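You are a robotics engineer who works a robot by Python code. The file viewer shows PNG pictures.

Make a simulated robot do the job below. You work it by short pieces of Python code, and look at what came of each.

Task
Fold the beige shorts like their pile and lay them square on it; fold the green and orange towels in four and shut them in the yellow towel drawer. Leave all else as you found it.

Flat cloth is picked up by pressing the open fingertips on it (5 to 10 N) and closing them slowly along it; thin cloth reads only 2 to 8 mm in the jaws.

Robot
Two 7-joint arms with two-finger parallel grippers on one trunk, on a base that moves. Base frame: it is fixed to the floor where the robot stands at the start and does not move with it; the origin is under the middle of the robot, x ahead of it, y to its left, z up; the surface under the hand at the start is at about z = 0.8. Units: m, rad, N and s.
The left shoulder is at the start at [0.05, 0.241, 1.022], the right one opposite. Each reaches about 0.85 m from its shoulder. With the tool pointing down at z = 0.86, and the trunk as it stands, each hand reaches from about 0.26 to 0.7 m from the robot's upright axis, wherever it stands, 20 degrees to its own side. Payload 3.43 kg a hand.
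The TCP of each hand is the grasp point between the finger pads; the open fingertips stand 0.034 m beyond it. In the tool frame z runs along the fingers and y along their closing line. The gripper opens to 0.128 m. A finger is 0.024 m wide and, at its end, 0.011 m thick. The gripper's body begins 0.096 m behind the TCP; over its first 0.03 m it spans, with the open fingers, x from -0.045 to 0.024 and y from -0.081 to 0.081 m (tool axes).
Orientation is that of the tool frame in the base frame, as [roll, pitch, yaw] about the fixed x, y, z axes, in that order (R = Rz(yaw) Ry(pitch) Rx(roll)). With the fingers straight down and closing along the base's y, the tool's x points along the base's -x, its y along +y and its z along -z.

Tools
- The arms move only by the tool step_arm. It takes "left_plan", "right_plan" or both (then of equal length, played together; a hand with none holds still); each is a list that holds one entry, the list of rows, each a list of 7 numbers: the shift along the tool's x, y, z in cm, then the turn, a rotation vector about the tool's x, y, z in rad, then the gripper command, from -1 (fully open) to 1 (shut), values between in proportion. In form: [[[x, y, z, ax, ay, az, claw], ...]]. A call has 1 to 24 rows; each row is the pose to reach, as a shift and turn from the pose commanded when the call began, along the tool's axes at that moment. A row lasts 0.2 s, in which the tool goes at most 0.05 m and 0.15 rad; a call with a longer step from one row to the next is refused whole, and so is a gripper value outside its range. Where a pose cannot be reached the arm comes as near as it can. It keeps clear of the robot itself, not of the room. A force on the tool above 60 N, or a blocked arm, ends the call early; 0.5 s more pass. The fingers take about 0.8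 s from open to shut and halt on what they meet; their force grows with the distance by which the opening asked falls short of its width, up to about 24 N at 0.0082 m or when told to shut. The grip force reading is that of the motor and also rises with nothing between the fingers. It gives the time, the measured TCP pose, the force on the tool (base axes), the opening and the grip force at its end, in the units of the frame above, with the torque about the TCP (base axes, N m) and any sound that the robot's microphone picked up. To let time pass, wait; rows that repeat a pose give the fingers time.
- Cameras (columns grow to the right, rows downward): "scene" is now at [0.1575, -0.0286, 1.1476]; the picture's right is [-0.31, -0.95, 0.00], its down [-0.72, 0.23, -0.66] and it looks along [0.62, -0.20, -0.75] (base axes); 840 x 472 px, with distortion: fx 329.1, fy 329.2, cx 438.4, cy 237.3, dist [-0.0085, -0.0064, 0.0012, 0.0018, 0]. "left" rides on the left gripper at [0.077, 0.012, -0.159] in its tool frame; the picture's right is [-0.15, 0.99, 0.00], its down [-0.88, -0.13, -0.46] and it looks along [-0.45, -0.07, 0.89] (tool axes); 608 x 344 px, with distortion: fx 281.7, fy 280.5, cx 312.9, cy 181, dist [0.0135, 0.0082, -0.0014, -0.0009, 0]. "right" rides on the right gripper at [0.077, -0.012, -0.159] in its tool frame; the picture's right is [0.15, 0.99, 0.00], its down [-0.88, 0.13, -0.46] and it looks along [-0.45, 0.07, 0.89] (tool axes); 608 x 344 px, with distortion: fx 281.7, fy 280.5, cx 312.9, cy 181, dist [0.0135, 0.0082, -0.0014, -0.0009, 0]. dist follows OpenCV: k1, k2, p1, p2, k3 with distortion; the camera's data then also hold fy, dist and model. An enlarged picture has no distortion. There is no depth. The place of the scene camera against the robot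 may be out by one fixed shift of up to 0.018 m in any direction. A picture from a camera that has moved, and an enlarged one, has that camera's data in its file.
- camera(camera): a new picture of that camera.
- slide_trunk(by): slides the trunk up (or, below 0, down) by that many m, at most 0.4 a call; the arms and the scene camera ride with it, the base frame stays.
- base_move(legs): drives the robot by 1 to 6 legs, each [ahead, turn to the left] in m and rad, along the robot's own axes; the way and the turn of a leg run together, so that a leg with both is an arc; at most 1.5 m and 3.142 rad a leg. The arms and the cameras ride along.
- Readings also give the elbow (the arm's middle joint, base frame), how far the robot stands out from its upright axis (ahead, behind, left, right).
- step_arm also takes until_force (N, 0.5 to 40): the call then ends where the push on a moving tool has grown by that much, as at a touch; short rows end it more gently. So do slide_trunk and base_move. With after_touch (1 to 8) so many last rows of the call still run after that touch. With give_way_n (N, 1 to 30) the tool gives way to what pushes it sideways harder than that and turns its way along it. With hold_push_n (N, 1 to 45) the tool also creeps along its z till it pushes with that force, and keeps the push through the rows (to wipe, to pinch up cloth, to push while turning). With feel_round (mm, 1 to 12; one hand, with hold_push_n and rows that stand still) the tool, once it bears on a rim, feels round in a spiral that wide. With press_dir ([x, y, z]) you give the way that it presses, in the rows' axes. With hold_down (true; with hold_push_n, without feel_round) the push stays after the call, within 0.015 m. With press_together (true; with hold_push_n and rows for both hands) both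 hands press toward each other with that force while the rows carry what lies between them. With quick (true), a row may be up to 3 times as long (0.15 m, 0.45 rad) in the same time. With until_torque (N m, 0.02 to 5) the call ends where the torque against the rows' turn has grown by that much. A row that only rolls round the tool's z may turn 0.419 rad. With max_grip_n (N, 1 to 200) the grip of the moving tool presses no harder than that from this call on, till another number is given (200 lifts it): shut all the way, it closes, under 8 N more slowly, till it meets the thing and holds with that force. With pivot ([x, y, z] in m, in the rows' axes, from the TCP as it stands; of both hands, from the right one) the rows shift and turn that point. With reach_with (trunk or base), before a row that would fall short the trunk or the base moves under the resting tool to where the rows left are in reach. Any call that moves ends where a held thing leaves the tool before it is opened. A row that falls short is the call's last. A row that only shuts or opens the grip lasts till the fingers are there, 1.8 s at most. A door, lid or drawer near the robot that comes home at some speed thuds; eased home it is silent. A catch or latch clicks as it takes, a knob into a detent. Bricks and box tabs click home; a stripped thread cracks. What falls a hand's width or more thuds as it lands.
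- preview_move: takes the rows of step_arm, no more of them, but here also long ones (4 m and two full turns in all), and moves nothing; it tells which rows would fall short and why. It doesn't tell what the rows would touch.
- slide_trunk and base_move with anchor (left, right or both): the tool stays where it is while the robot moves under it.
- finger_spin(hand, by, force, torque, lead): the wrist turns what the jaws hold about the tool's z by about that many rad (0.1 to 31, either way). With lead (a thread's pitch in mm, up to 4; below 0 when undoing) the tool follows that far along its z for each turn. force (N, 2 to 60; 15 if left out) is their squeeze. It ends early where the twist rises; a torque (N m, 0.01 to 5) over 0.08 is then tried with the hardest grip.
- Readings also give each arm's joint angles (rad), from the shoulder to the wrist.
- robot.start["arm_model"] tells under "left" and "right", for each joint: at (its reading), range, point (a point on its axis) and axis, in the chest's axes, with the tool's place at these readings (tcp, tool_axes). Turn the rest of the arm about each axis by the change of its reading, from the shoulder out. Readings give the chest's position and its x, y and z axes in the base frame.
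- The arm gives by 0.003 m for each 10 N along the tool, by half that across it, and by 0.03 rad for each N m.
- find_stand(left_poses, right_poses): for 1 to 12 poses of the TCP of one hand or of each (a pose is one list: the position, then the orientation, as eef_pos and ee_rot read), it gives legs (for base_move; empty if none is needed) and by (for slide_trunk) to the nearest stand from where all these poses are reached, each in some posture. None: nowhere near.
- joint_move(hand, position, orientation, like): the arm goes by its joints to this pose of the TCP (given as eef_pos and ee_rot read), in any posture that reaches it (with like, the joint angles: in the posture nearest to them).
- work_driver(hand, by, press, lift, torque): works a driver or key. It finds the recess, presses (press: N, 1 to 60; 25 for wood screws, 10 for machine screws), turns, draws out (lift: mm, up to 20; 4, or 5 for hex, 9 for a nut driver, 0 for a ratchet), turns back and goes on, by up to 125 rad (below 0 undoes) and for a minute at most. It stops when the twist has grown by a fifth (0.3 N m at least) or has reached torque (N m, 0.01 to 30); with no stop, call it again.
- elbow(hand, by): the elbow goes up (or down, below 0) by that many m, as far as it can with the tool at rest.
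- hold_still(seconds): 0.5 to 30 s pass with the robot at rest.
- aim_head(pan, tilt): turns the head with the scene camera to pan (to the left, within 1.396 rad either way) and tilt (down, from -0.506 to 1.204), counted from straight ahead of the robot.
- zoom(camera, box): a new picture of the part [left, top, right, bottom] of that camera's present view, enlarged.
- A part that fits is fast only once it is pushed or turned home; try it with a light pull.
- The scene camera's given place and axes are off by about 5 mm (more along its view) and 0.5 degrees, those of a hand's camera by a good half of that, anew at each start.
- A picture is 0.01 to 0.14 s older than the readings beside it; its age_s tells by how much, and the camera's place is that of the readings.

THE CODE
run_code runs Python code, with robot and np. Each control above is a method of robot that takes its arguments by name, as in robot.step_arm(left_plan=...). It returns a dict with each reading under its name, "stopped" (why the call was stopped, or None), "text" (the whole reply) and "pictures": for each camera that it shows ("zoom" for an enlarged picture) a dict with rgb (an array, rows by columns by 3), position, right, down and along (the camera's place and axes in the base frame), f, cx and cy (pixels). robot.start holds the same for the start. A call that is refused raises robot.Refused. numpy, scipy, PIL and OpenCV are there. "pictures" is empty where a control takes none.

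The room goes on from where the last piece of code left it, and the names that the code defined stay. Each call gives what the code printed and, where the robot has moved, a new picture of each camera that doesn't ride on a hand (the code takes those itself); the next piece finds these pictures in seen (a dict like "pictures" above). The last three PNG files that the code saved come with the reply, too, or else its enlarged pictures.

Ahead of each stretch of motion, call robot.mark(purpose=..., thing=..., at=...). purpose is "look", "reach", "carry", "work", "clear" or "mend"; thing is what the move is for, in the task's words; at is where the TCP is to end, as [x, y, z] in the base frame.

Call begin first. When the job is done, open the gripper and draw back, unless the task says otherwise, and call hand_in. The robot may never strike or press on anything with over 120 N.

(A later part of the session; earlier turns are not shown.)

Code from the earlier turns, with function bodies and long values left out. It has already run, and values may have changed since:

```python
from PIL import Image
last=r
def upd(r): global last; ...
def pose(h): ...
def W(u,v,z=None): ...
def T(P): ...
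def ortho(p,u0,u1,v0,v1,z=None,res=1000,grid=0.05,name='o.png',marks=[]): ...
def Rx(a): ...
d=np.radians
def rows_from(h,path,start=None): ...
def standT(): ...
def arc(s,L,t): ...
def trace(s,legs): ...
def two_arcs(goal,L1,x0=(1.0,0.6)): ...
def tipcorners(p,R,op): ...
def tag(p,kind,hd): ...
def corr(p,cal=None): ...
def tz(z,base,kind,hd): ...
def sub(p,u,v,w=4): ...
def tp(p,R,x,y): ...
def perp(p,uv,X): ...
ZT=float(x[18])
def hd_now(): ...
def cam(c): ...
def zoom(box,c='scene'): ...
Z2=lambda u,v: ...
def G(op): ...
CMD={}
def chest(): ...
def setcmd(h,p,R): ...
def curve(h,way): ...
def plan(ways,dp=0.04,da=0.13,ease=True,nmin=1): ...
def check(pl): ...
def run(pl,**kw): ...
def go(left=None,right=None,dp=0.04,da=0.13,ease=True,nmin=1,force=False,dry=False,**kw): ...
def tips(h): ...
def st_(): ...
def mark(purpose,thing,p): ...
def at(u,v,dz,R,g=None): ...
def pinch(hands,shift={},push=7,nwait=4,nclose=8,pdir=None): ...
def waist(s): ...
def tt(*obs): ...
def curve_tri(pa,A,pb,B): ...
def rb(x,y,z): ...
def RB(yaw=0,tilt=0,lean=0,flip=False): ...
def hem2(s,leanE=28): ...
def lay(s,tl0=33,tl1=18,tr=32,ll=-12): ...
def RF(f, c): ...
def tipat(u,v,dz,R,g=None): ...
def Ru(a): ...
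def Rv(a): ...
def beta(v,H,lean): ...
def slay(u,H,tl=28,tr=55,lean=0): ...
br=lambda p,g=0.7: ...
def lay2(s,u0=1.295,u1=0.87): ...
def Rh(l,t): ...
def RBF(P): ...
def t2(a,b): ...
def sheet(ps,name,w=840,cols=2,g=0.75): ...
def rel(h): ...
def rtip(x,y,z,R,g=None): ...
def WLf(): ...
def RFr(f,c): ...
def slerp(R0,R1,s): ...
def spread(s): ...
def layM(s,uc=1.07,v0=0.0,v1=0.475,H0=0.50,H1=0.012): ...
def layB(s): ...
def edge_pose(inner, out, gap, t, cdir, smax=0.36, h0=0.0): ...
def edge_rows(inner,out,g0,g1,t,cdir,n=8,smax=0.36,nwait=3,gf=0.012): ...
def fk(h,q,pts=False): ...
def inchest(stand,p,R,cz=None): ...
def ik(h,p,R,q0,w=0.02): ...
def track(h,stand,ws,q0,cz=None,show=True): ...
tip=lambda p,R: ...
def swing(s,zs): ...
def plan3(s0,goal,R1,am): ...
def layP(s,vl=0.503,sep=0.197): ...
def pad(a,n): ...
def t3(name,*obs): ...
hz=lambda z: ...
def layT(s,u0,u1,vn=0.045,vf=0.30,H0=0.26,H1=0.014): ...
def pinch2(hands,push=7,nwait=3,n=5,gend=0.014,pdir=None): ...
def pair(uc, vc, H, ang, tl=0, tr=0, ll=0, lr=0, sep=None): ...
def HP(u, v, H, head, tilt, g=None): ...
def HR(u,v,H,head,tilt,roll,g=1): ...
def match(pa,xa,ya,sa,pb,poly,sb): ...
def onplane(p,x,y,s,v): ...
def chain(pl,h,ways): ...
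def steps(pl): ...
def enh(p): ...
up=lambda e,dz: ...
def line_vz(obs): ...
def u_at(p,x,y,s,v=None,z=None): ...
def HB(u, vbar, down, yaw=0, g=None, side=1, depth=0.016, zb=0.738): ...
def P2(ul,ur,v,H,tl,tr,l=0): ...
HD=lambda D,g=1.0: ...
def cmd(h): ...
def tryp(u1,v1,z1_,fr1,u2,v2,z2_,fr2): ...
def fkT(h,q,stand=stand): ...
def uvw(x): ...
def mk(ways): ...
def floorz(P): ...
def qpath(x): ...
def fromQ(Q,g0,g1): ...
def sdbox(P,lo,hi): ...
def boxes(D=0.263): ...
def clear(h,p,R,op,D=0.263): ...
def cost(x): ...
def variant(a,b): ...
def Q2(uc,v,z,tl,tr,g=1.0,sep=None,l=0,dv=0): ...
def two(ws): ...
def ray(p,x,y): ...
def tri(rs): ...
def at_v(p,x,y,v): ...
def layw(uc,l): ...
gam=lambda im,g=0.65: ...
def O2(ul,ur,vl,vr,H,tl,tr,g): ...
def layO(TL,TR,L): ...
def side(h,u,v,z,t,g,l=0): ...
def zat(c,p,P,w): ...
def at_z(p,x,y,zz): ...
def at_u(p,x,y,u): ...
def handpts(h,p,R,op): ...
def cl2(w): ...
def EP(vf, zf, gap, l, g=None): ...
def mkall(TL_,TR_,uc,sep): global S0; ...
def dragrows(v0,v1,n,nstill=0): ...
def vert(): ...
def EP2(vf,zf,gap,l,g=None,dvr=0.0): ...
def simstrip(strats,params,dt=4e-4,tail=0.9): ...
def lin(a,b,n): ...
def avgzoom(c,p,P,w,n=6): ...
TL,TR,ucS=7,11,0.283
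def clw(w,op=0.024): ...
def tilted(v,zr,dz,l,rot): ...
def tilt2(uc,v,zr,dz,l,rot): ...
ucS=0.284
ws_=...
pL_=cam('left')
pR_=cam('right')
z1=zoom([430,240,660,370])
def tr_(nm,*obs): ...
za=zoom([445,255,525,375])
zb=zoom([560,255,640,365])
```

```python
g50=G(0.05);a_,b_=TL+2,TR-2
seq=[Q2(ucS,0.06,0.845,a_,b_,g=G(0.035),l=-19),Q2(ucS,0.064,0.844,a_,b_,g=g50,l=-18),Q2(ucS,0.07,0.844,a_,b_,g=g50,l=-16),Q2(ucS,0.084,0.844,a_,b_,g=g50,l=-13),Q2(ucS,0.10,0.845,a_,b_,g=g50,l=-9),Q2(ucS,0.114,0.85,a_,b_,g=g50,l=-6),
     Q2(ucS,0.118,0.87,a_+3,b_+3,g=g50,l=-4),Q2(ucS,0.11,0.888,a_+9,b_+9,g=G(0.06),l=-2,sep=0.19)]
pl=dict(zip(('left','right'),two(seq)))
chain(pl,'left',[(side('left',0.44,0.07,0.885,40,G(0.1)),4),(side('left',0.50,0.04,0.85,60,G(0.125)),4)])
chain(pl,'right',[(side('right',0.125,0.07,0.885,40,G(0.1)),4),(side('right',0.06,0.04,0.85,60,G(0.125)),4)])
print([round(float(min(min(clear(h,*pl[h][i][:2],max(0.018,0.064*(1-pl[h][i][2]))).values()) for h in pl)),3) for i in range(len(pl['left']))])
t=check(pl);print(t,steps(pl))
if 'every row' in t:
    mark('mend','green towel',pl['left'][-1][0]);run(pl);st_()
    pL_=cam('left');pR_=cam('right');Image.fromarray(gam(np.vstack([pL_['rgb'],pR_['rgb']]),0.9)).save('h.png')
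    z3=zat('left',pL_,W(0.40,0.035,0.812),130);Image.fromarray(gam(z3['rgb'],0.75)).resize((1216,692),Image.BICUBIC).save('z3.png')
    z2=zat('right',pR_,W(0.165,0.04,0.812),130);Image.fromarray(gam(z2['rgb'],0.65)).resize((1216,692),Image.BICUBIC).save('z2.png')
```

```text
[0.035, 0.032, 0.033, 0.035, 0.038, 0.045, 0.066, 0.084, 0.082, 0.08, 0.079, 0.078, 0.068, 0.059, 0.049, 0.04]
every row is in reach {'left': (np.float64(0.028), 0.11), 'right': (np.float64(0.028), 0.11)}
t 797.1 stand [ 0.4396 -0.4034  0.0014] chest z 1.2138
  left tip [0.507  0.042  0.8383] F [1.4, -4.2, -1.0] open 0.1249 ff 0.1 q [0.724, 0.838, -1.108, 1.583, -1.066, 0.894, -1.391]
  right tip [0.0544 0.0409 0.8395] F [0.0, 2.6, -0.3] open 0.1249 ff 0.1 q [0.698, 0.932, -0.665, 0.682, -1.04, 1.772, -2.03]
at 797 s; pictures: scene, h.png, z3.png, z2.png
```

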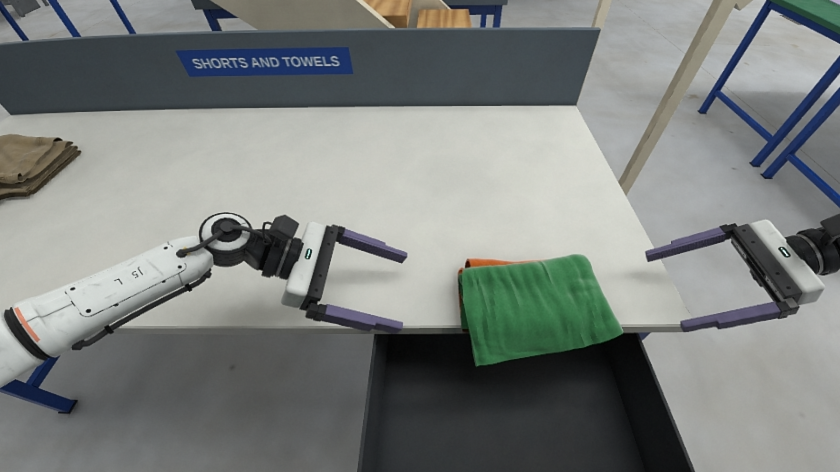

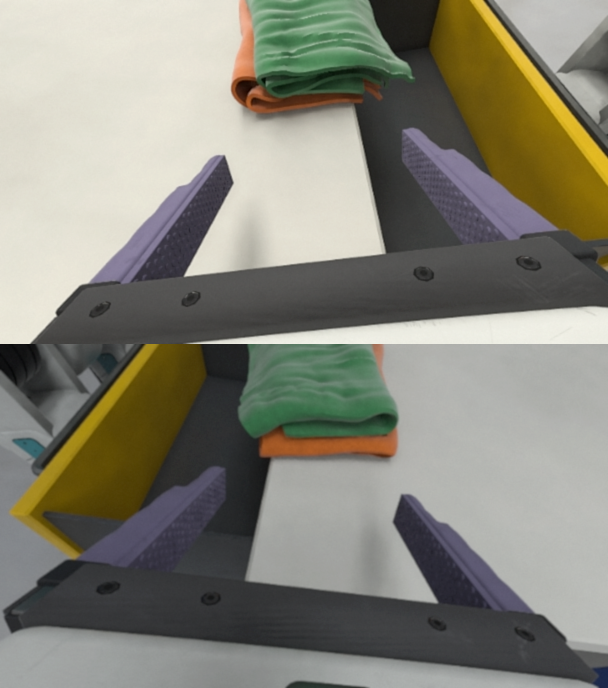

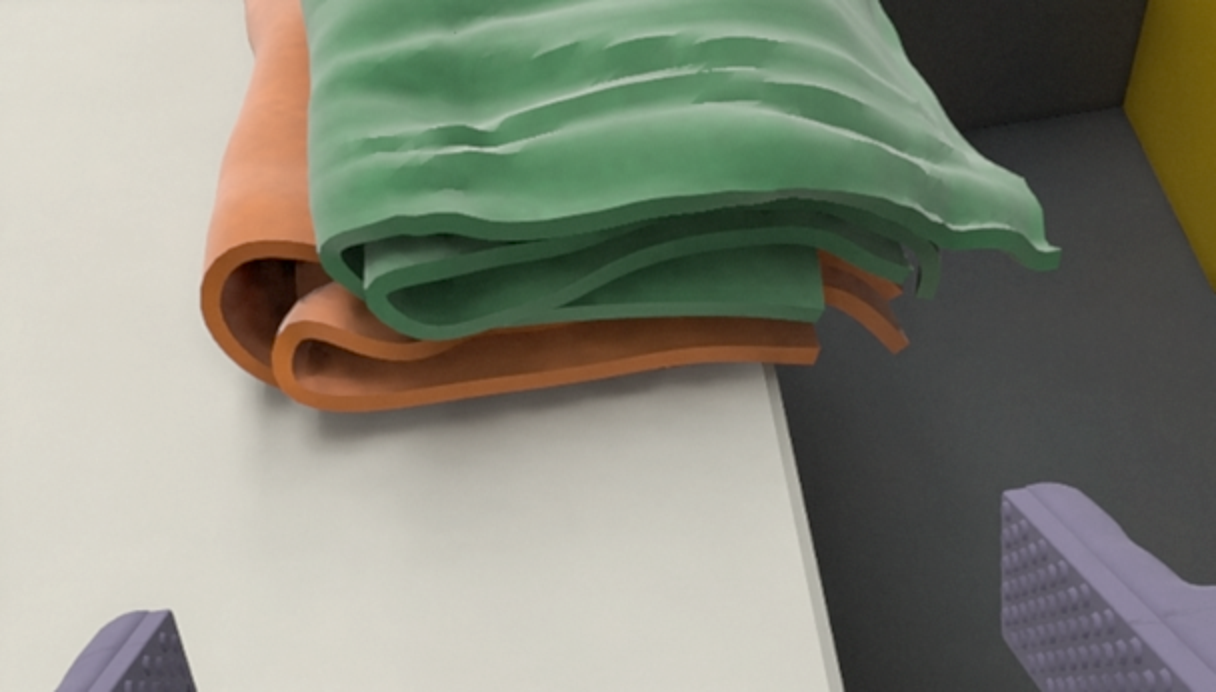

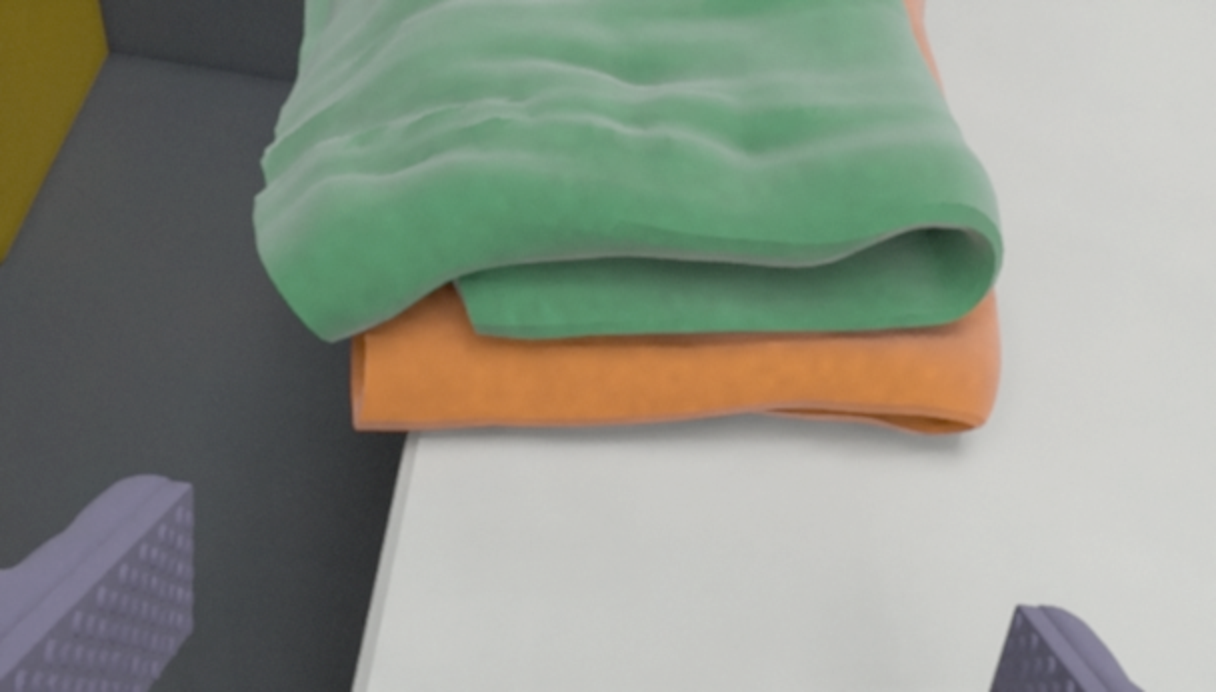

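```python
z1=zoom([445,245,645,375]);Image.fromarray(gam(z1['rgb'],0.85)).save('z1.png')
k=z3['rgb'].shape[1]/1216
for nm,x,y,u in(('G top outer',1057,262,0.389),('G top inner',930,295,0.385),('G low inner',910,275,0.388),('G low outer',822,315,0.403),('O up outer',898,295,0.38),('O up inner',902,348,0.395),('O low inner',817,357,0.403),('G fold',322,255,0.393),('G inner fold',366,295,0.4),('O fold',203,295,0.39),('G top at edge',770,188,0.39)):
    print(nm,at_u(z3,x*k,y*k,u))
for nm,x,y,u in(('G top corner',330,342,0.15),('G top hem',256,215,0.185),('G low',478,335,0.165),('O up',355,428,0.14),('G fold',1002,250,0.17),('O fold',998,390,0.15),('G top surf',520,230,0.175)):
    print(nm,at_u(z2,x*k,y*k,u))
ortho(z1,0.1,0.46,-0.1,0.16,0.815,2400,0.05,'a.png');None
```

```text
G top outer [ 0.389 -0.067  0.807]
G top inner [ 0.385 -0.04   0.8  ]
G low inner [ 0.388 -0.034  0.809]
G low outer [ 0.403 -0.012  0.814]
O up outer [ 0.38  -0.034  0.797]
O up inner [ 0.395 -0.032  0.794]
O low inner [ 0.403 -0.011  0.803]
G fold [0.393 0.091 0.841]
G inner fold [0.4   0.083 0.835]
O fold [0.39  0.12  0.834]
G top at edge [ 0.39  -0.003  0.838]
G top corner [ 0.15  -0.019  0.815]
G top hem [ 0.185 -0.041  0.816]
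G low [0.165 0.011 0.81 ]
O up [ 0.14  -0.012  0.801]
G fold [0.17  0.116 0.847]
O fold [0.15  0.121 0.829]
G top surf [0.175 0.018 0.831]
at 797 s; pictures: z1.png, a.png
```

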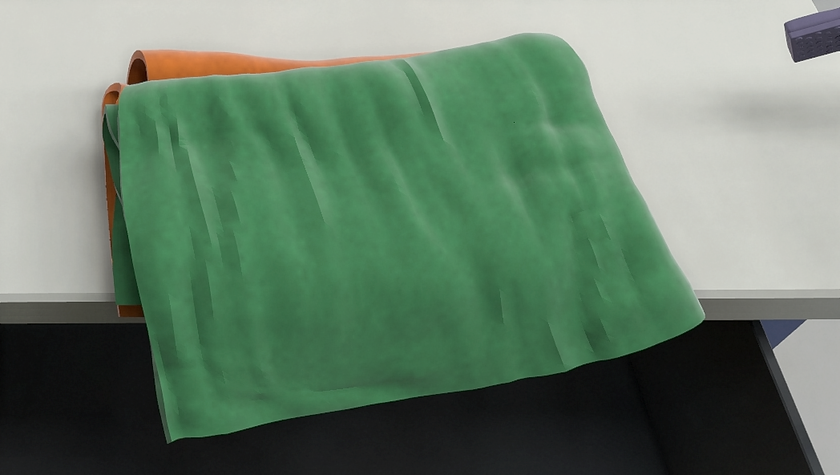

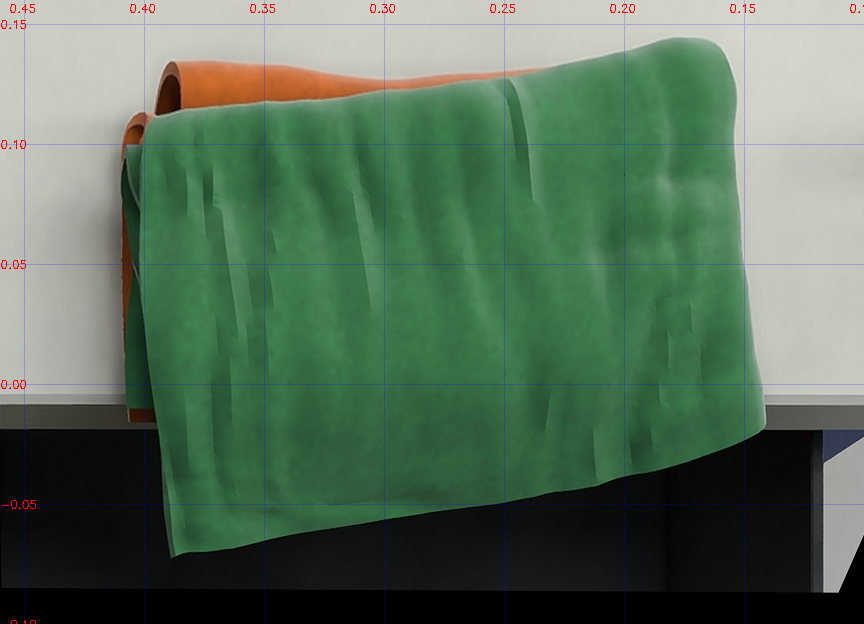

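```python
def Q3(ul,ur,vl,vr,zl,zr,l,g,tl=None,tr=None):
    tl=TL if tl is None else tl;tr=TR if tr is None else tr
    a=P2(ul,ur,vl,zl-ZT,tl,tr,l)[0];b=P2(ul,ur,vr,zr-ZT,tl,tr,l)[1];return (a[0],a[1],g),(b[0],b[1],g)
# preview from the planned stand
st2=np.array([standT()[0],standT()[1]-0.06,standT()[2]])
TL,TR=8,10;UL,UR=0.36,0.2
test=[Q3(0.43,0.13,-0.04,-0.03,0.87,0.87,25,0,35,35),Q3(UL,UR,-0.08,-0.06,0.83,0.835,50,0),Q3(UL,UR,-0.065,-0.045,0.815,0.825,62,0),Q3(UL,UR,0,0.02,0.846,0.84,65,0),Q3(UL,UR,-0.03,-0.03,0.92,0.92,30,0),Q3(UL,UR,-0.06,-0.06,0.85,0.85,30,0),Q3(UL,UR,-0.025,-0.025,0.76,0.76,45,0),Q3(UL,UR,-0.14,-0.14,0.68,0.68,0,0)]
for h,i,q in(('left',0,last['left_joint angles']),('right',1,last['right_joint angles'])):
    track(h,st2,[w[i] for w in test],q)
mark('mend','green towel',test[1][1][0])
r=upd(robot.base_move(legs=[[-0.06,0.0]]));CMD.clear();print(r['stopped']);st_()
pl=plan(dict(zip(('left','right'),two(test))));print(check(pl))
pL_=cam('left');pR_=cam('right')
ortho(pL_,0.3,0.6,-0.1,0.16,ZT,1800,0.05,'a.png');ortho(pR_,0.0,0.3,-0.1,0.16,ZT,1800,0.05,'b.png');None
```

```text
l [ 0.51  0.6  -0.97  2.18 -2.53  1.13 -0.54] 0.001 elbow [ 0.19  0.4  -0.23] wrist [ 0.31  0.14 -0.15]
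  l [ 1.23 -0.1  -2.11  1.94 -2.86  1.71  0.66] 0.001 elbow [ 0.34  0.19 -0.11] wrist [ 0.18 -0.04 -0.21]
  l [ 1.3  -0.32 -2.41  1.8  -2.86  1.75  0.94] 0.0 elbow [ 0.33  0.13 -0.09] wrist [ 0.16 -0.04 -0.27]
  l [ 1.43 -0.26 -2.37  1.77 -2.86  1.63  0.89] 0.0 elbow [ 0.34  0.15 -0.06] wrist [ 0.22 -0.04 -0.26]
  l [ 1.63  0.06 -1.82  1.92 -2.16  1.36  0.37] 0.0 elbow [0.36 0.24 0.01] wrist [ 0.3  -0.04 -0.06]
  l [ 1.49  0.01 -1.95  1.92 -2.34  1.35  0.51] 0.0 elbow [ 0.36  0.23 -0.03] wrist [ 0.27 -0.04 -0.13]
  l [ 1.27 -0.1  -2.22  1.68 -2.79  1.36  0.69] 0.0 elbow [ 0.34  0.19 -0.1 ] wrist [ 0.25 -0.04 -0.27]
  l [ 1.1   0.03 -1.94  1.49 -2.05  1.05  0.07] 0.001 elbow [ 0.32  0.23 -0.15] wrist [ 0.32 -0.04 -0.27]
  r [ 0.42  1.56 -0.92  1.93 -1.04  0.54 -1.84] 0.001 elbow [ 0.07 -0.55 -0.01] wrist [ 0.32 -0.46 -0.15]
  r [ 0.52  1.33 -1.47  2.39 -0.33 -0.9  -3.  ] 0.002 elbow [ 0.1  -0.54 -0.08] wrist [ 0.2  -0.29 -0.21]
  r [ 0.4   1.24 -1.5   2.25 -0.78 -0.95 -2.76] 0.0 elbow [ 0.1  -0.53 -0.11] wrist [ 0.18 -0.29 -0.27]
  r [ 0.52  1.18 -1.45  2.14 -0.67 -0.86 -2.81] 0.0 elbow [ 0.12 -0.52 -0.12] wrist [ 0.24 -0.29 -0.26]
  r [ 2.16  1.05 -2.57  2.43  0.7  -0.88 -3.  ] 0.219 elbow [ 0.2  -0.5   0.08] wrist [ 0.29 -0.26 -0.07]
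  r [ 1.9   1.14 -2.57  2.4   0.44 -0.82 -3.  ] 0.052 elbow [ 0.19 -0.52  0.03] wrist [ 0.27 -0.28 -0.14]
  r [ 1.35  1.01 -2.43  2.11 -0.34 -0.89 -2.53] 0.001 elbow [ 0.22 -0.5  -0.05] wrist [ 0.25 -0.29 -0.27]
  r [ 1.51  0.79 -2.57  1.98  0.76 -0.55 -3.  ] 0.219 elbow [ 0.27 -0.45 -0.03] wrist [ 0.3  -0.27 -0.27]
None
t 798.3 stand [ 0.4458 -0.4627  0.0044] chest z 1.2138
  left tip [ 0.5067 -0.019   0.8386] F [0.1, -2.7, -1.3] open 0.1249 ff 0.0 q [0.726, 0.838, -1.11, 1.583, -1.068, 0.894, -1.388]
  right tip [ 0.0539 -0.0201  0.8397] F [0.3, 2.2, 1.0] open 0.1249 ff 0.1 q [0.698, 0.934, -0.665, 0.686, -1.042, 1.77, -2.028]
every row is in reach
at 798 s; pictures: scene, a.png, b.png
```

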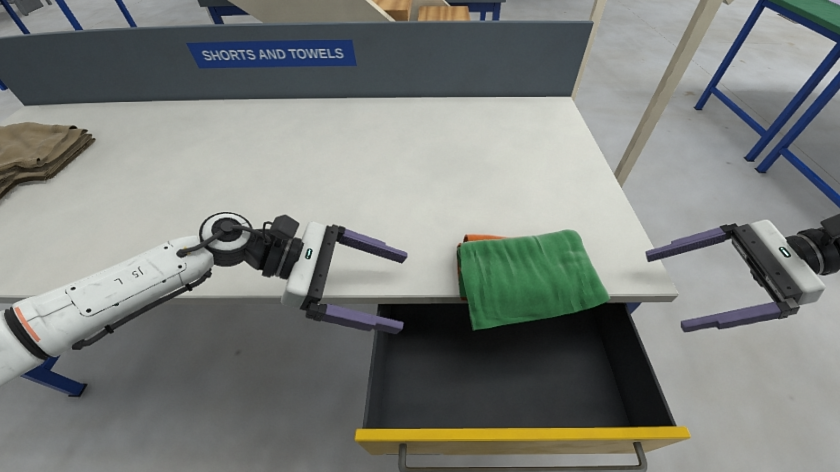

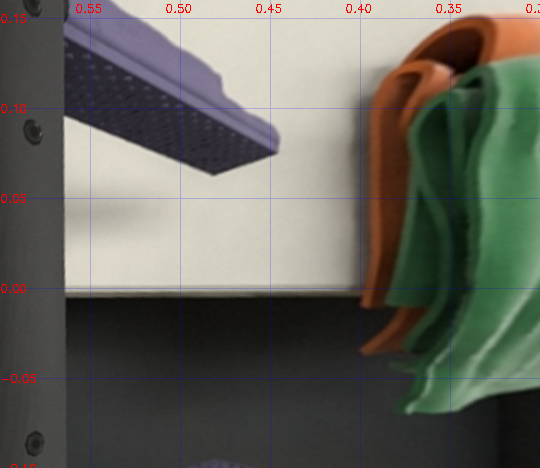

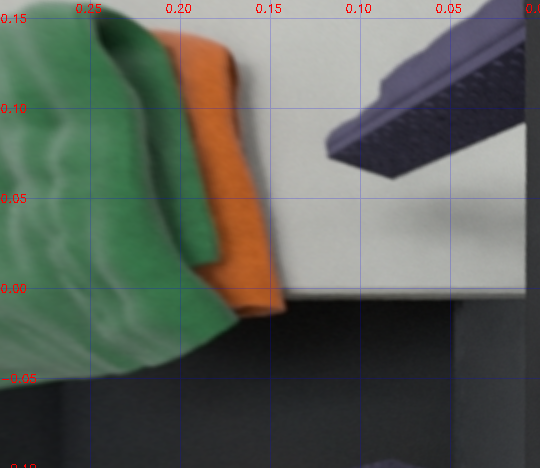

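```python
z3=zat('left',pL_,W(0.39,-0.02,0.812),75);Image.fromarray(gam(z3['rgb'],0.7)).resize((1216,692),Image.BICUBIC).save('z3.png')
z2=zat('right',pR_,W(0.17,-0.01,0.812),75);Image.fromarray(gam(z2['rgb'],0.55)).resize((1216,692),Image.BICUBIC).save('z2.png')
z1=zoom([440,220,630,340]);Image.fromarray(gam(z1['rgb'],0.8)).save('z1.png')
```

```text
at 798 s; pictures: z3.png, z2.png, z1.png
```

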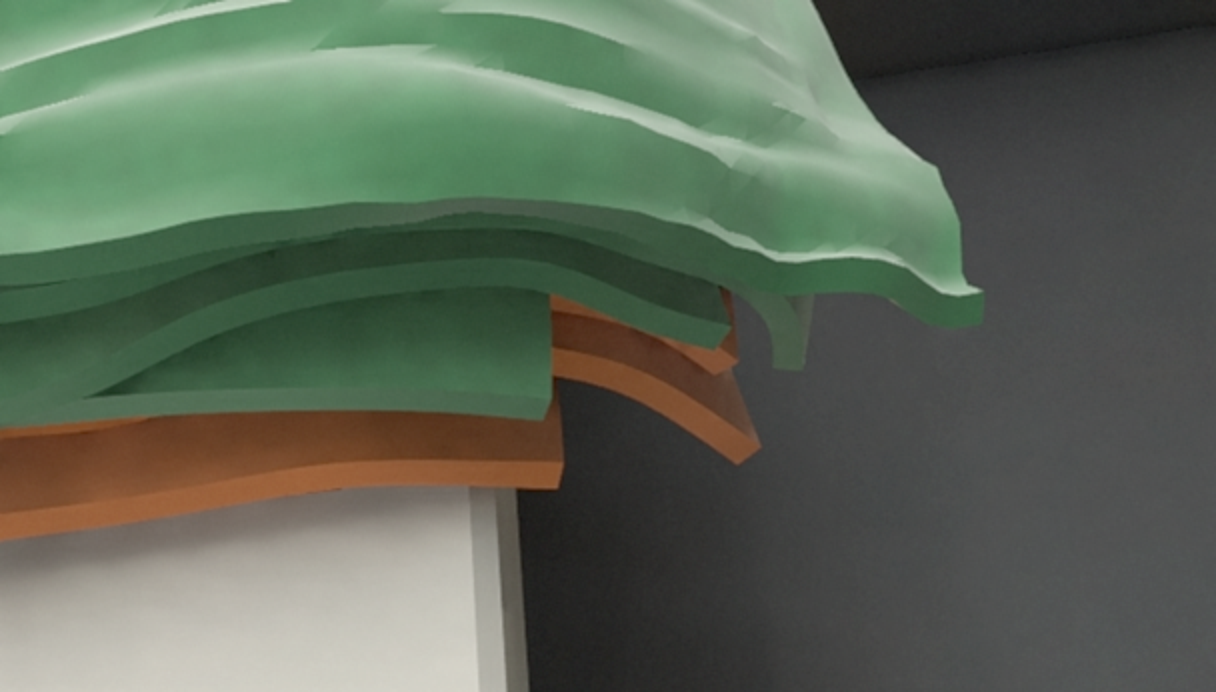

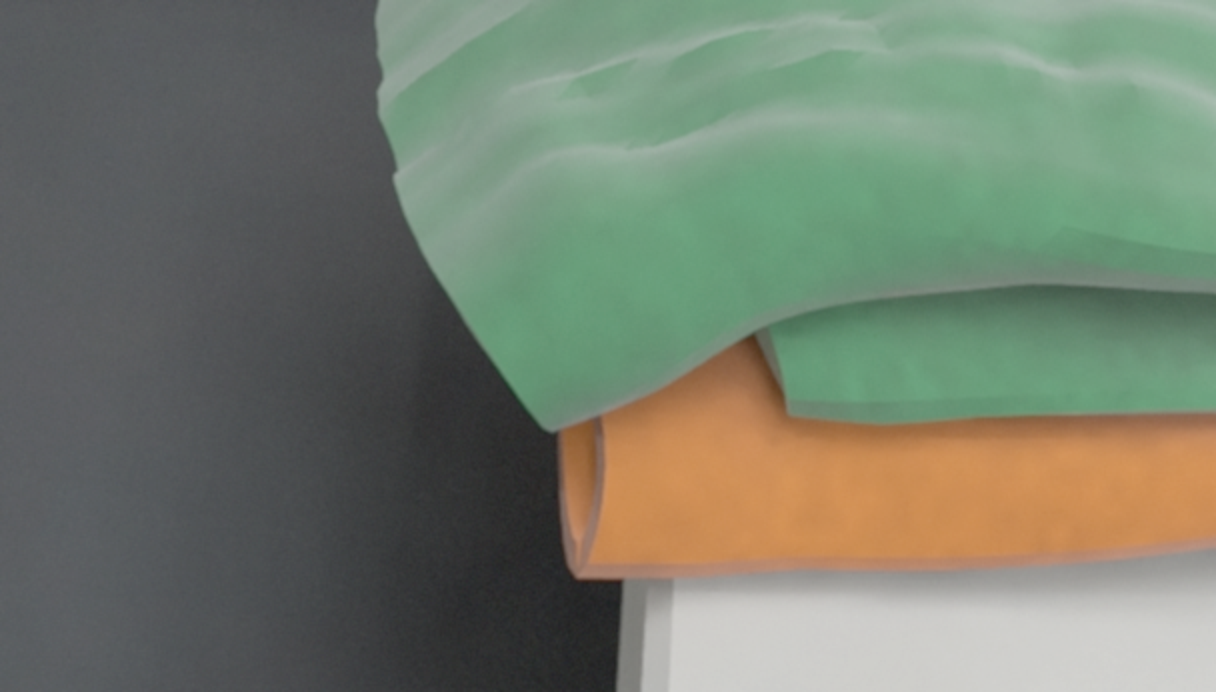

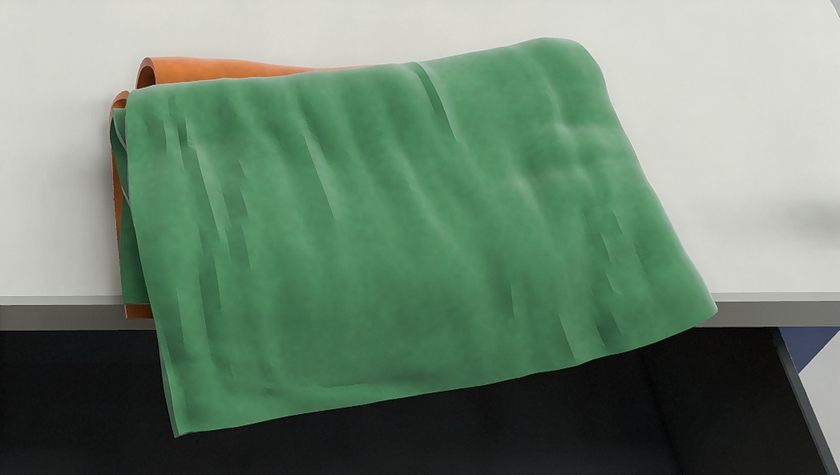

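```python
UL,UR=0.36,0.19;TL,TR=8,9
def LP(nl,nr,gap,l,g=None):
    # lower pad's tip edge at nl=(v,z) for the left hand, nr for the right
    c,s=np.cos(d(l))*gap/2,np.sin(d(l))*gap/2
    return Q3(UL,UR,nl[0]+c,nr[0]+c,nl[1]+s,nr[1]+s,l,G(gap) if g is None else g)
ws_=[Q3(0.45,0.11,-0.06,-0.05,0.865,0.865,22,G(0.1),40,40),LP((-0.10,0.805),(-0.08,0.808),0.075,50),LP((-0.085,0.791),(-0.06,0.793),0.07,60)]
ins=[LP((-0.05,0.792),(-0.022,0.794),0.07,60)]
pl=plan(dict(zip(('left','right'),two(ws_+ins))));print(check(pl))
print([round(float(min(min(clear(h,*pl[h][i][:2],0.064*(1-pl[h][i][2])).values()) for h in pl)),3) for i in range(len(pl['left']))])
mark('mend','green towel',ins[-1][1][0])
go(*two(ws_));st_()
pL_=cam('left');pR_=cam('right');Image.fromarray(gam(np.vstack([pL_['rgb'],pR_['rgb']]),0.8)).resize((912,1032),Image.BICUBIC).save('h.png')
```

```text
left hand would fall short: row 8, 9, 10, 11, 12, 13, 14, 15 (row 8: joint 5 at its end (1 is at the shoulder); short by 0.008 m and 0.035 rad; the last pose is in reach with the trunk moved by -0.05 m; with reach_with the robot looks for a place from which the rows are in reach)
right hand would fall short: row 11, 12, 13, 14, 15 (row 11: joint 1 at its end (1 is at the shoulder); short by 0.008 m and 0.07 rad; another posture of the arm reaches the last pose; with reach_with the robot looks for a place from which the rows are in reach)
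[0.047, 0.054, 0.062, 0.069, 0.074, 0.072, 0.073, 0.079, 0.082, 0.078, 0.074, 0.067, 0.051, 0.046, 0.02]
PREVIEW left hand would fall short: row 8, 9, 10, 11, 12, 13, 14 (row 8: joint 5 at its end (1 is at the shoulder); short by 0.009 m and 0.035 rad; no clear posture reaches the last pose from here; it does with the base -0.1 m ahead and 0.0 to the left; it does with the tool turned by [0.0, 0.192, -0.175] rad about the base axes; with reach_with the robot looks for a place from which the rows are in reach)
right hand would fall short: row 11, 12, 13, 14 (row 11: joint 1 at its end (1 is at the shoulder); short by 0.006 m and 0.052 rad; another posture of the arm reaches the last pose; with reach_with the robot looks for a place from which the rows are in reach)
Traceback (most recent call last):
  File "code341", line 11, in <module>
    go(*two(ws_));st_()
    ~~^^^^^^^^^^^
  File "code21", line 57, in go
    if not force: raise RuntimeError('not in reach')
                  ^^^^^^^^^^^^^^^^^^^^^^^^^^^^^^^^^^
RuntimeError: not in reach
at 798 s; pictures: scene
```

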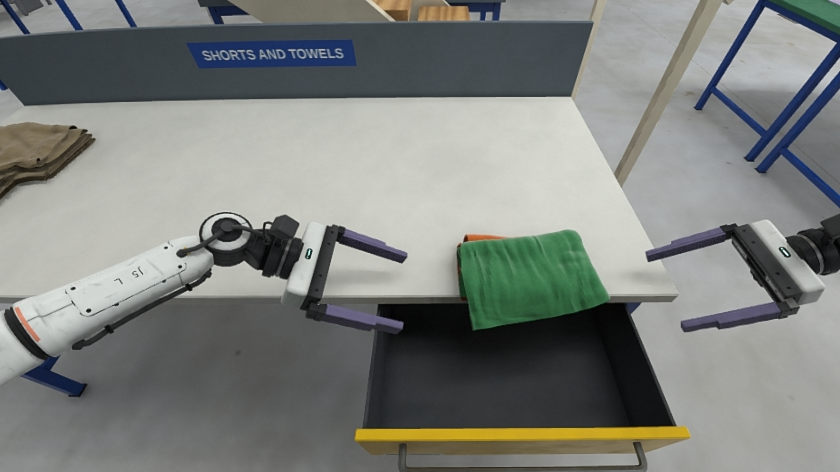

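```python
def seqH(L):
    a=[Q3(0.45,0.11,-0.06,-0.05,0.865,0.865,20,G(0.1),40,40),LP((-0.095,0.805),(-0.075,0.808),0.075,L-10),LP((-0.08,0.793),(-0.056,0.795),0.07,L)]
    b=[LP((-0.05,0.792),(-0.022,0.794),0.07,L),LP((-0.047,0.814),(-0.019,0.822),0.006,L),LP((-0.006,0.85),(0.011,0.845),0.006,L),LP((-0.07,0.80),(-0.05,0.80),0.08,L-8),LP((-0.02,0.79),(-0.01,0.79),0.06,L),LP((-0.015,0.81),(-0.01,0.81),0.025,L),Q3(UL,UR,-0.03,-0.03,0.91,0.91,30,1),Q3(UL,UR,-0.06,-0.06,0.85,0.85,30,1),Q3(UL,UR,-0.025,-0.025,0.76,0.76,45,1),Q3(UL,UR,-0.14,-0.14,0.68,0.68,0,1)]
    return a,b
for L in(58,54,50,46):
    for TL,TR in((8,9),(14,9),(14,14),(20,14),(20,20),(8,16)):
        a,b=seqH(L);t1=check(plan(dict(zip(('left','right'),two(a+b[:3])))));t=check(plan(dict(zip(('left','right'),two(a+b)))))
        f=lambda t:'ok' if 'every row' in t else ' | '.join(l_[:5]+l_[l_.find('(')+1:l_.find('(')+32] for l_ in t.split('\n'))
        print(L,TL,TR,f(t1),'||',f(t))
```

```text
58 8 9 rightrow 11: joint 1 at its end (1 i || rightrow 8: joint 1 at its end (1 is
58 14 9 left row 9: joint 5 at its end (1 is | rightrow 11: joint 1 at its end (1 i || left row 7: joint 5 at its end (1 is | rightrow 8: joint 1 at its end (1 is
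58 14 14 left row 9: joint 5 at its end (1 is | rightrow 11: joint 1 at its end (1 i || left row 7: joint 5 at its end (1 is | rightrow 8: joint 1 at its end (1 is
58 20 14 left row 9: joint 5 at its end (1 is | rightrow 11: joint 1 at its end (1 i || left row 7: joint 5 at its end (1 is | rightrow 8: joint 1 at its end (1 is
58 20 20 left row 9: joint 5 at its end (1 is | rightrow 11: joint 1 at its end (1 i || left row 7: joint 5 at its end (1 is | rightrow 8: joint 1 at its end (1 is
58 8 16 rightrow 12: joint 1 at its end (1 i || rightrow 9: joint 1 at its end (1 is
54 8 9 rightrow 12: joint 1, 2 at its end ( || rightrow 9: joint 1, 2 at its end (1
54 14 9 rightrow 11: joint 1, 2 at its end ( || rightrow 9: joint 1, 2 at its end (1
54 14 14 rightrow 11: joint 1 at its end (1 i || rightrow 9: joint 1 at its end (1 is
54 20 14 left row 9: joint 5 at its end (1 is | rightrow 11: joint 1 at its end (1 i || left row 7: joint 5 at its end (1 is | rightrow 8: joint 1 at its end (1 is
54 20 20 left row 8: joint 5 at its end (1 is | rightrow 11: joint 1 at its end (1 i || left row 7: joint 5 at its end (1 is | rightrow 8: joint 1 at its end (1 is
54 8 16 rightrow 12: joint 1 at its end (1 i || rightrow 9: joint 1 at its end (1 is
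50 8 9 ok || ok
50 14 9 ok || ok
50 14 14 ok || ok
50 20 14 left row 9: joint 5 at its end (1 is || left row 7: joint 5 at its end (1 is
50 20 20 left row 9: joint 5 at its end (1 is || left row 7: joint 5 at its end (1 is
50 8 16 ok || ok
46 8 9 ok || ok
46 14 9 ok || ok
46 14 14 ok || ok
46 20 14 ok || left row 18: joint 3, 5 at its end (
46 20 20 ok || left row 18: joint 3, 5 at its end (
46 8 16 ok || ok
at 798 s; pictures: scene
```

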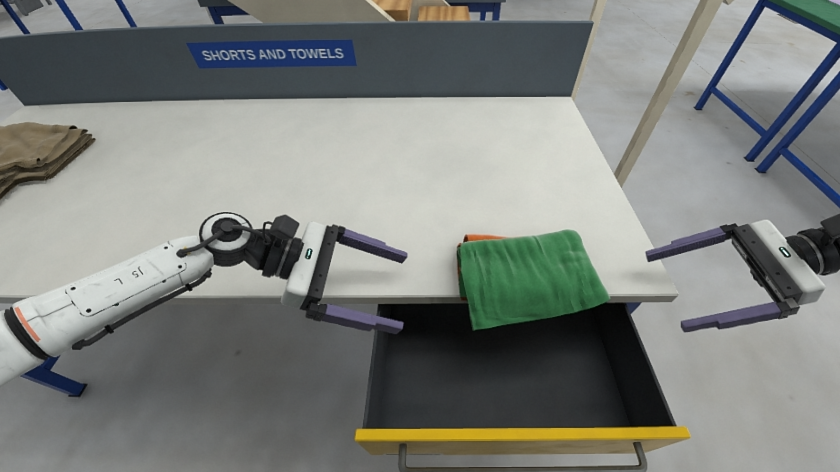

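```python
TL,TR=8,9
ws_=[Q3(0.45,0.11,-0.06,-0.05,0.865,0.865,20,G(0.1),40,40),LP((-0.098,0.803),(-0.075,0.806),0.082,41),LP((-0.08,0.787),(-0.054,0.792),0.08,49),LP((-0.05,0.787),(-0.022,0.793),0.08,50)]
pl=plan(dict(zip(('left','right'),two(ws_))));print(check(pl))
print([round(float(min(min(clear(h,*pl[h][i][:2],0.064*(1-pl[h][i][2])).values()) for h in pl)),3) for i in range(len(pl['left']))])
mark('mend','green towel',ws_[-1][1][0])
go(*two(ws_),dp=0.035);st_()
pL_=cam('left');pR_=cam('right');Image.fromarray(gam(np.vstack([pL_['rgb'],pR_['rgb']]),0.8)).resize((912,1032),Image.BICUBIC).save('h.png')
z1=zoom([440,220,640,350]);Image.fromarray(gam(z1['rgb'],0.8)).save('z1.png')
```

```text
right hand would fall short: row 12, 13, 14 (row 12: joint 1, 2 at its end (1 is at the shoulder); short by 0.012 m and 0.07 rad; another posture of the arm reaches the last pose; with reach_with the robot looks for a place from which the rows are in reach)
[0.047, 0.055, 0.062, 0.069, 0.076, 0.074, 0.076, 0.077, 0.072, 0.066, 0.06, 0.053, 0.045, 0.02]
t 802.2 stand [ 0.4458 -0.463   0.0044] chest z 1.2134
  left tip [ 0.367  -0.0233  0.8164] F [-1.4, -2.7, 0.3] open 0.0801 ff 0.1 q [1.311, -0.08, -2.143, 1.813, -2.824, 1.517, 0.653]
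  right tip [0.1825 0.0043 0.8227] F [-2.0, 0.9, 1.3] open 0.0801 ff 0.0 q [-0.335, 0.503, -0.077, 2.213, -2.843, 0.902, -1.244]
at 802 s; pictures: scene, h.png, z1.png
```

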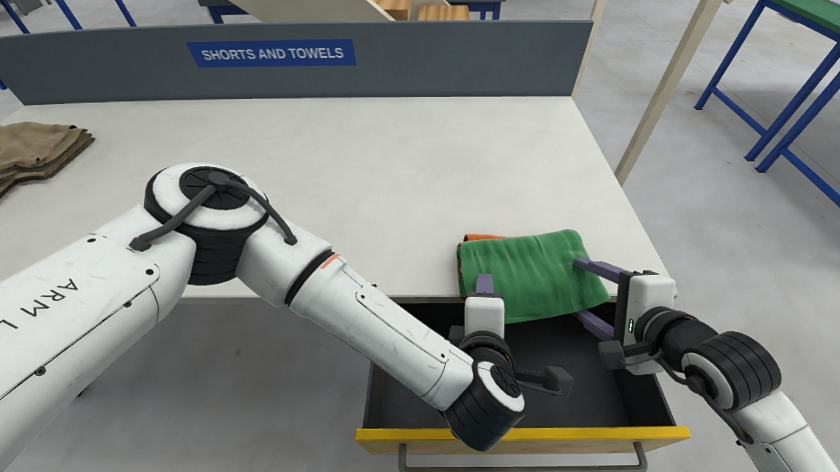

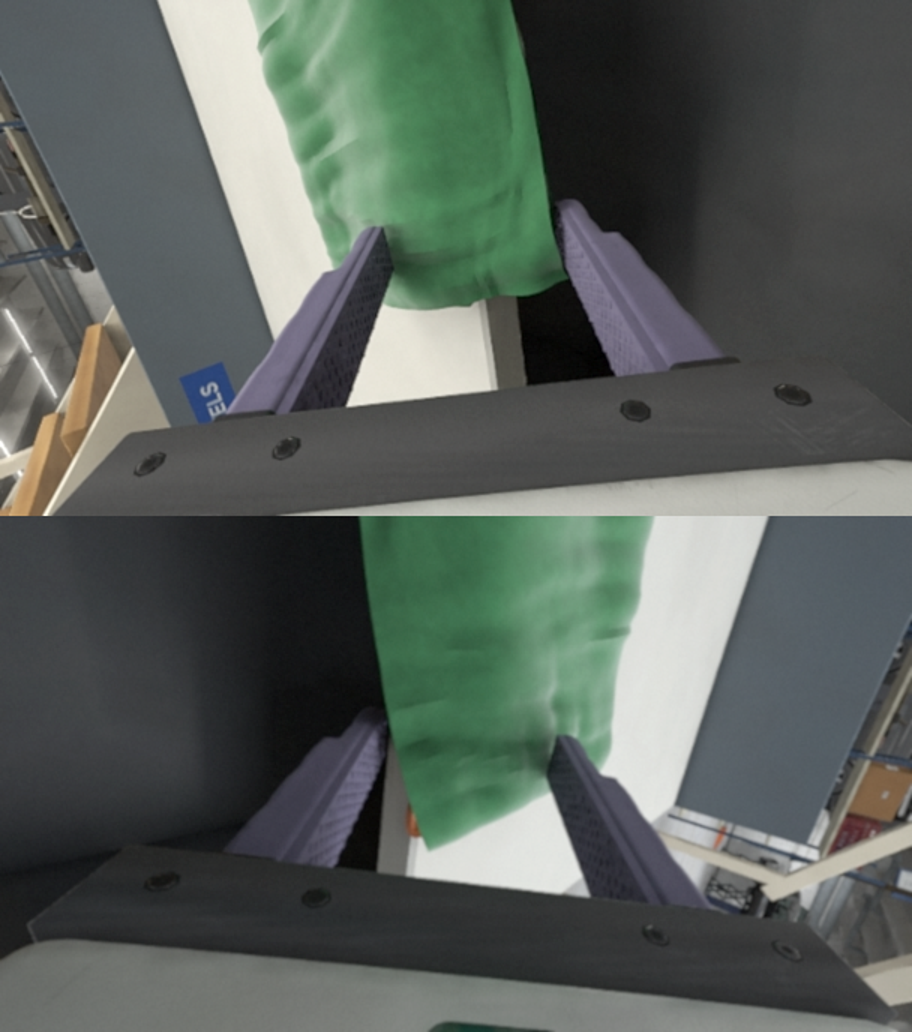

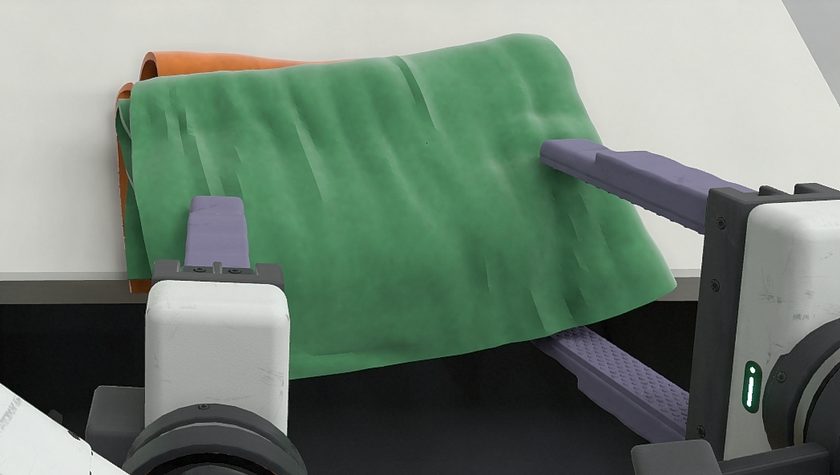

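```python
seq=[]
n=8
for i in range(1,n+1):
    s=i/n;gp=0.08+(0.008-0.08)*s;s2=min(1,s*1.3)
    seq.append(LP((-0.05+0.003*s2,0.787+0.028*s2),(-0.022+0.003*s2,0.793+0.03*s2),gp,50))
e=LP((-0.047,0.815),(-0.019,0.823),0.004,50,g=1.0);seq+=[e,e]
pl=dict(zip(('left','right'),two(seq)));t=check(pl);print(t,steps(pl))
if 'every row' in t:
    mark('mend','green towel',seq[-1][1][0]);run(pl);st_()
    pL_=cam('left');pR_=cam('right')
    z2=zoom([200,50,440,270],'right');Image.fromarray(gam(z2['rgb'],0.65)).save('z2.png')
    z3=zoom([200,50,440,270],'left');Image.fromarray(gam(z3['rgb'],0.75)).save('z3.png')
    z1=zoom([440,220,640,350]);Image.fromarray(gam(z1['rgb'],0.8)).save('z1.png')
```

```text
every row is in reach {'left': (np.float64(0.005), 0.0), 'right': (np.float64(0.005), 0.0)}
t 804.8 stand [ 0.4458 -0.463   0.0044] chest z 1.2135
  left tip [ 0.3671 -0.0452  0.8154] F [-0.3, -3.3, -0.1] open 0.0032 ff 23.7 q [1.286, -0.101, -2.152, 1.852, -2.833, 1.583, 0.675]
  right tip [ 0.1821 -0.0166  0.8233] F [-0.1, 2.4, 1.9] open 0.0095 ff 24.6 q [-0.422, 0.506, -0.052, 2.267, -2.861, 0.871, -1.237]
at 805 s; pictures: scene, z2.png, z3.png, z1.png
```

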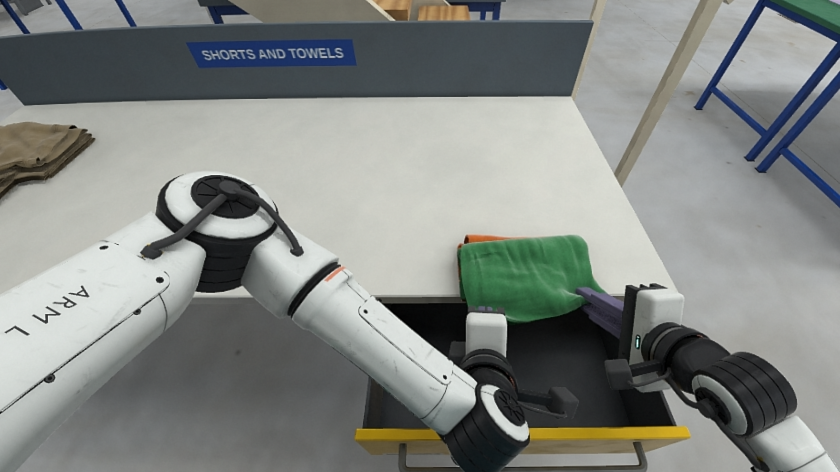

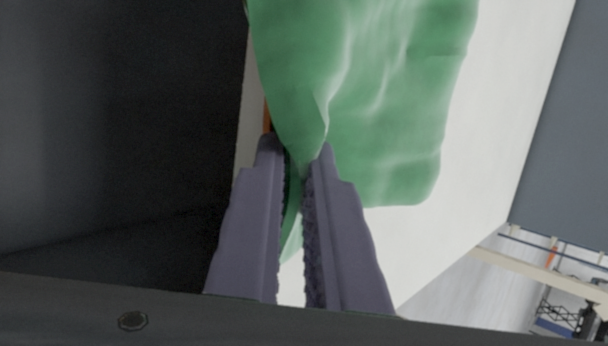

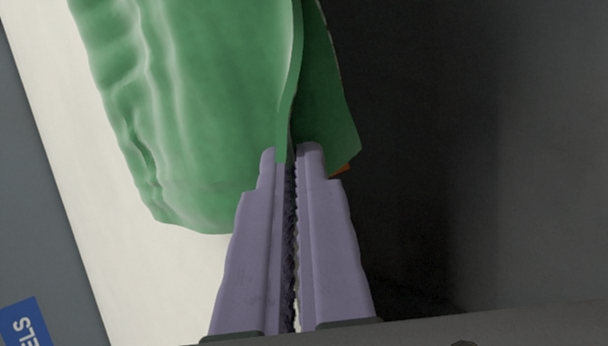

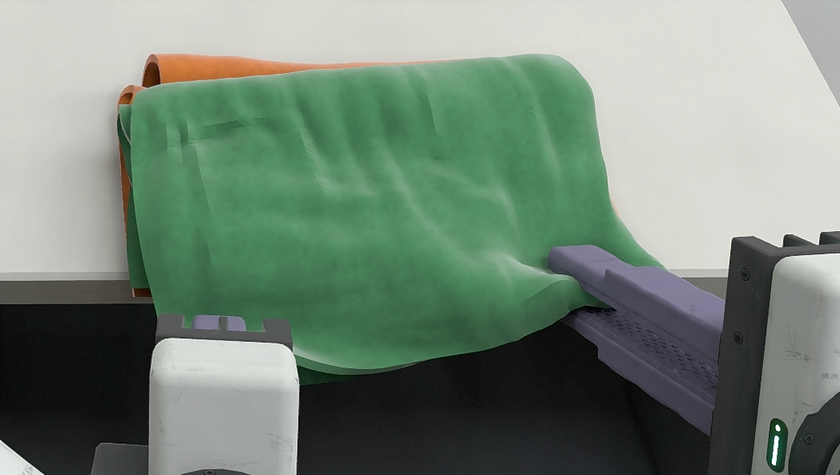

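```python
for L in(56,53,50):
    ws_=[LP((-0.034,0.836),(-0.006,0.838),0.004,(50+L)/2,g=1.0),LP((-0.005,0.85),(0.018,0.846),0.004,L,g=1.0)]
    t=check(plan(dict(zip(('left','right'),two(ws_))),0.01,0.05));print(L,t[:120])
    if 'every row' in t: break
if 'every row' in t:
    mark('mend','green towel',ws_[-1][1][0]);go(*two(ws_),dp=0.01,da=0.05);st_();LP_l=L
    pL_=cam('left');pR_=cam('right')
    z2=zoom([170,0,470,290],'right');Image.fromarray(gam(z2['rgb'],0.65)).save('z2.png')
    z3=zoom([170,0,470,290],'left');Image.fromarray(gam(z3['rgb'],0.75)).save('z3.png')
    z1=zoom([440,205,640,335]);Image.fromarray(gam(z1['rgb'],0.8)).save('z1.png')
```

```text
56 every row is in reach
t 806.5 stand [ 0.4458 -0.463   0.0044] chest z 1.2141
  left tip [ 0.3659 -0.0027  0.8511] F [-1.7, -2.2, 0.8] open 0.0032 ff 24.3 q [1.36, -0.086, -2.14, 1.833, -2.862, 1.573, 0.648]
  right tip [0.1833 0.0198 0.8471] F [-1.9, 3.5, 1.2] open 0.0094 ff 23.6 q [-0.342, 0.452, -0.045, 2.22, -2.864, 0.822, -1.304]
at 807 s; pictures: scene, z2.png, z3.png, z1.png
```

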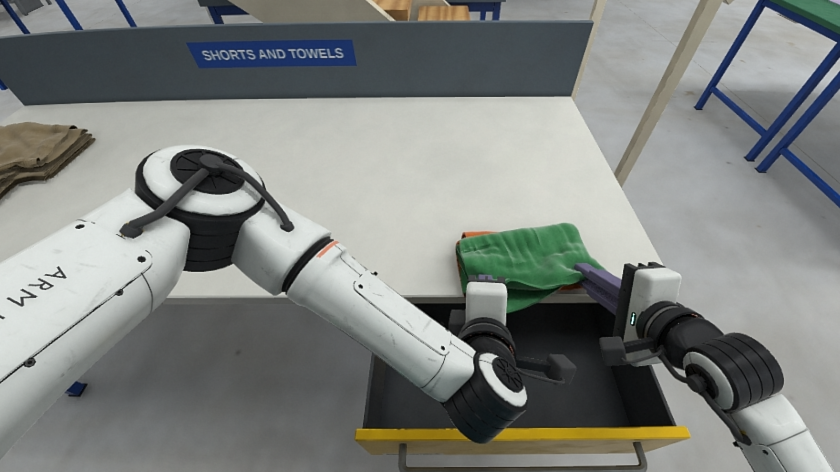

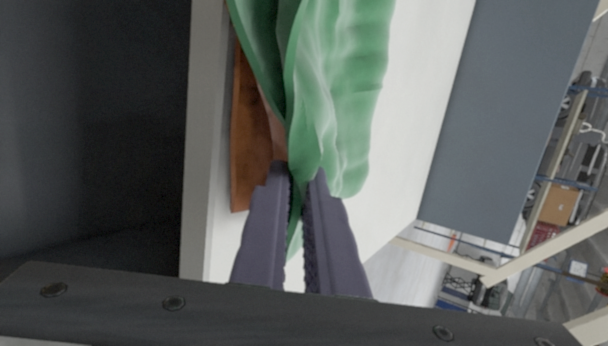

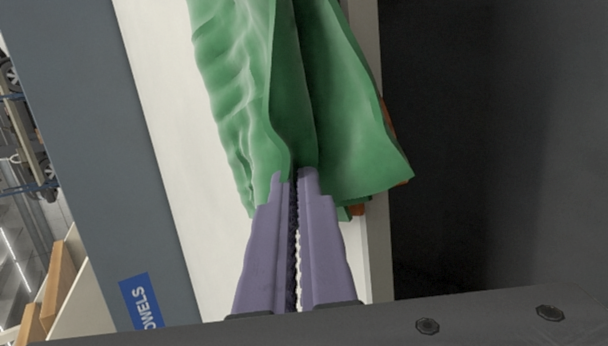

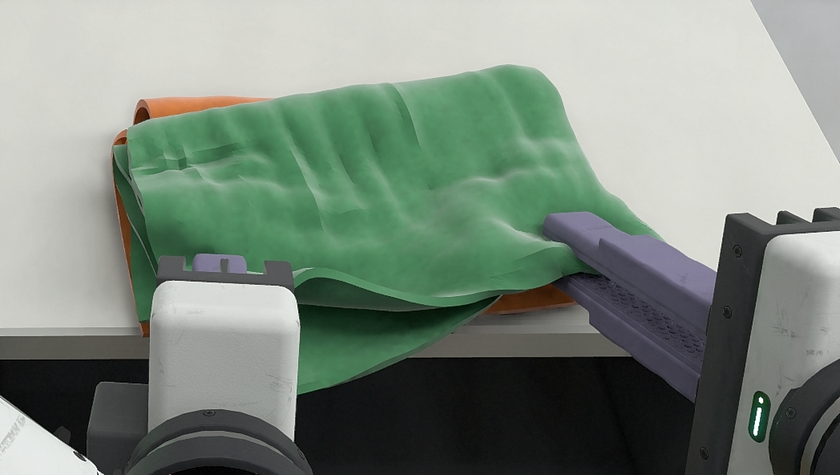

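```python
z2=zoom([225,0,335,200],'right');Image.fromarray(np.rot90(gam(z2['rgb'],0.5),1)).resize((692,1216),Image.BICUBIC).save('z2.png') if False else None
z2=zoom([190,10,390,210],'right');Image.fromarray(gam(z2['rgb'],0.5)).resize((1216,692),Image.BICUBIC).save('z2.png')
z3=zoom([270,10,470,210],'left');Image.fromarray(gam(z3['rgb'],0.65)).resize((1216,692),Image.BICUBIC).save('z3.png')
z1=zoom([495,255,615,325]);Image.fromarray(gam(z1['rgb'],0.7)).save('z1.png')
```

```text
at 807 s; pictures: z2.png, z3.png, z1.png
```

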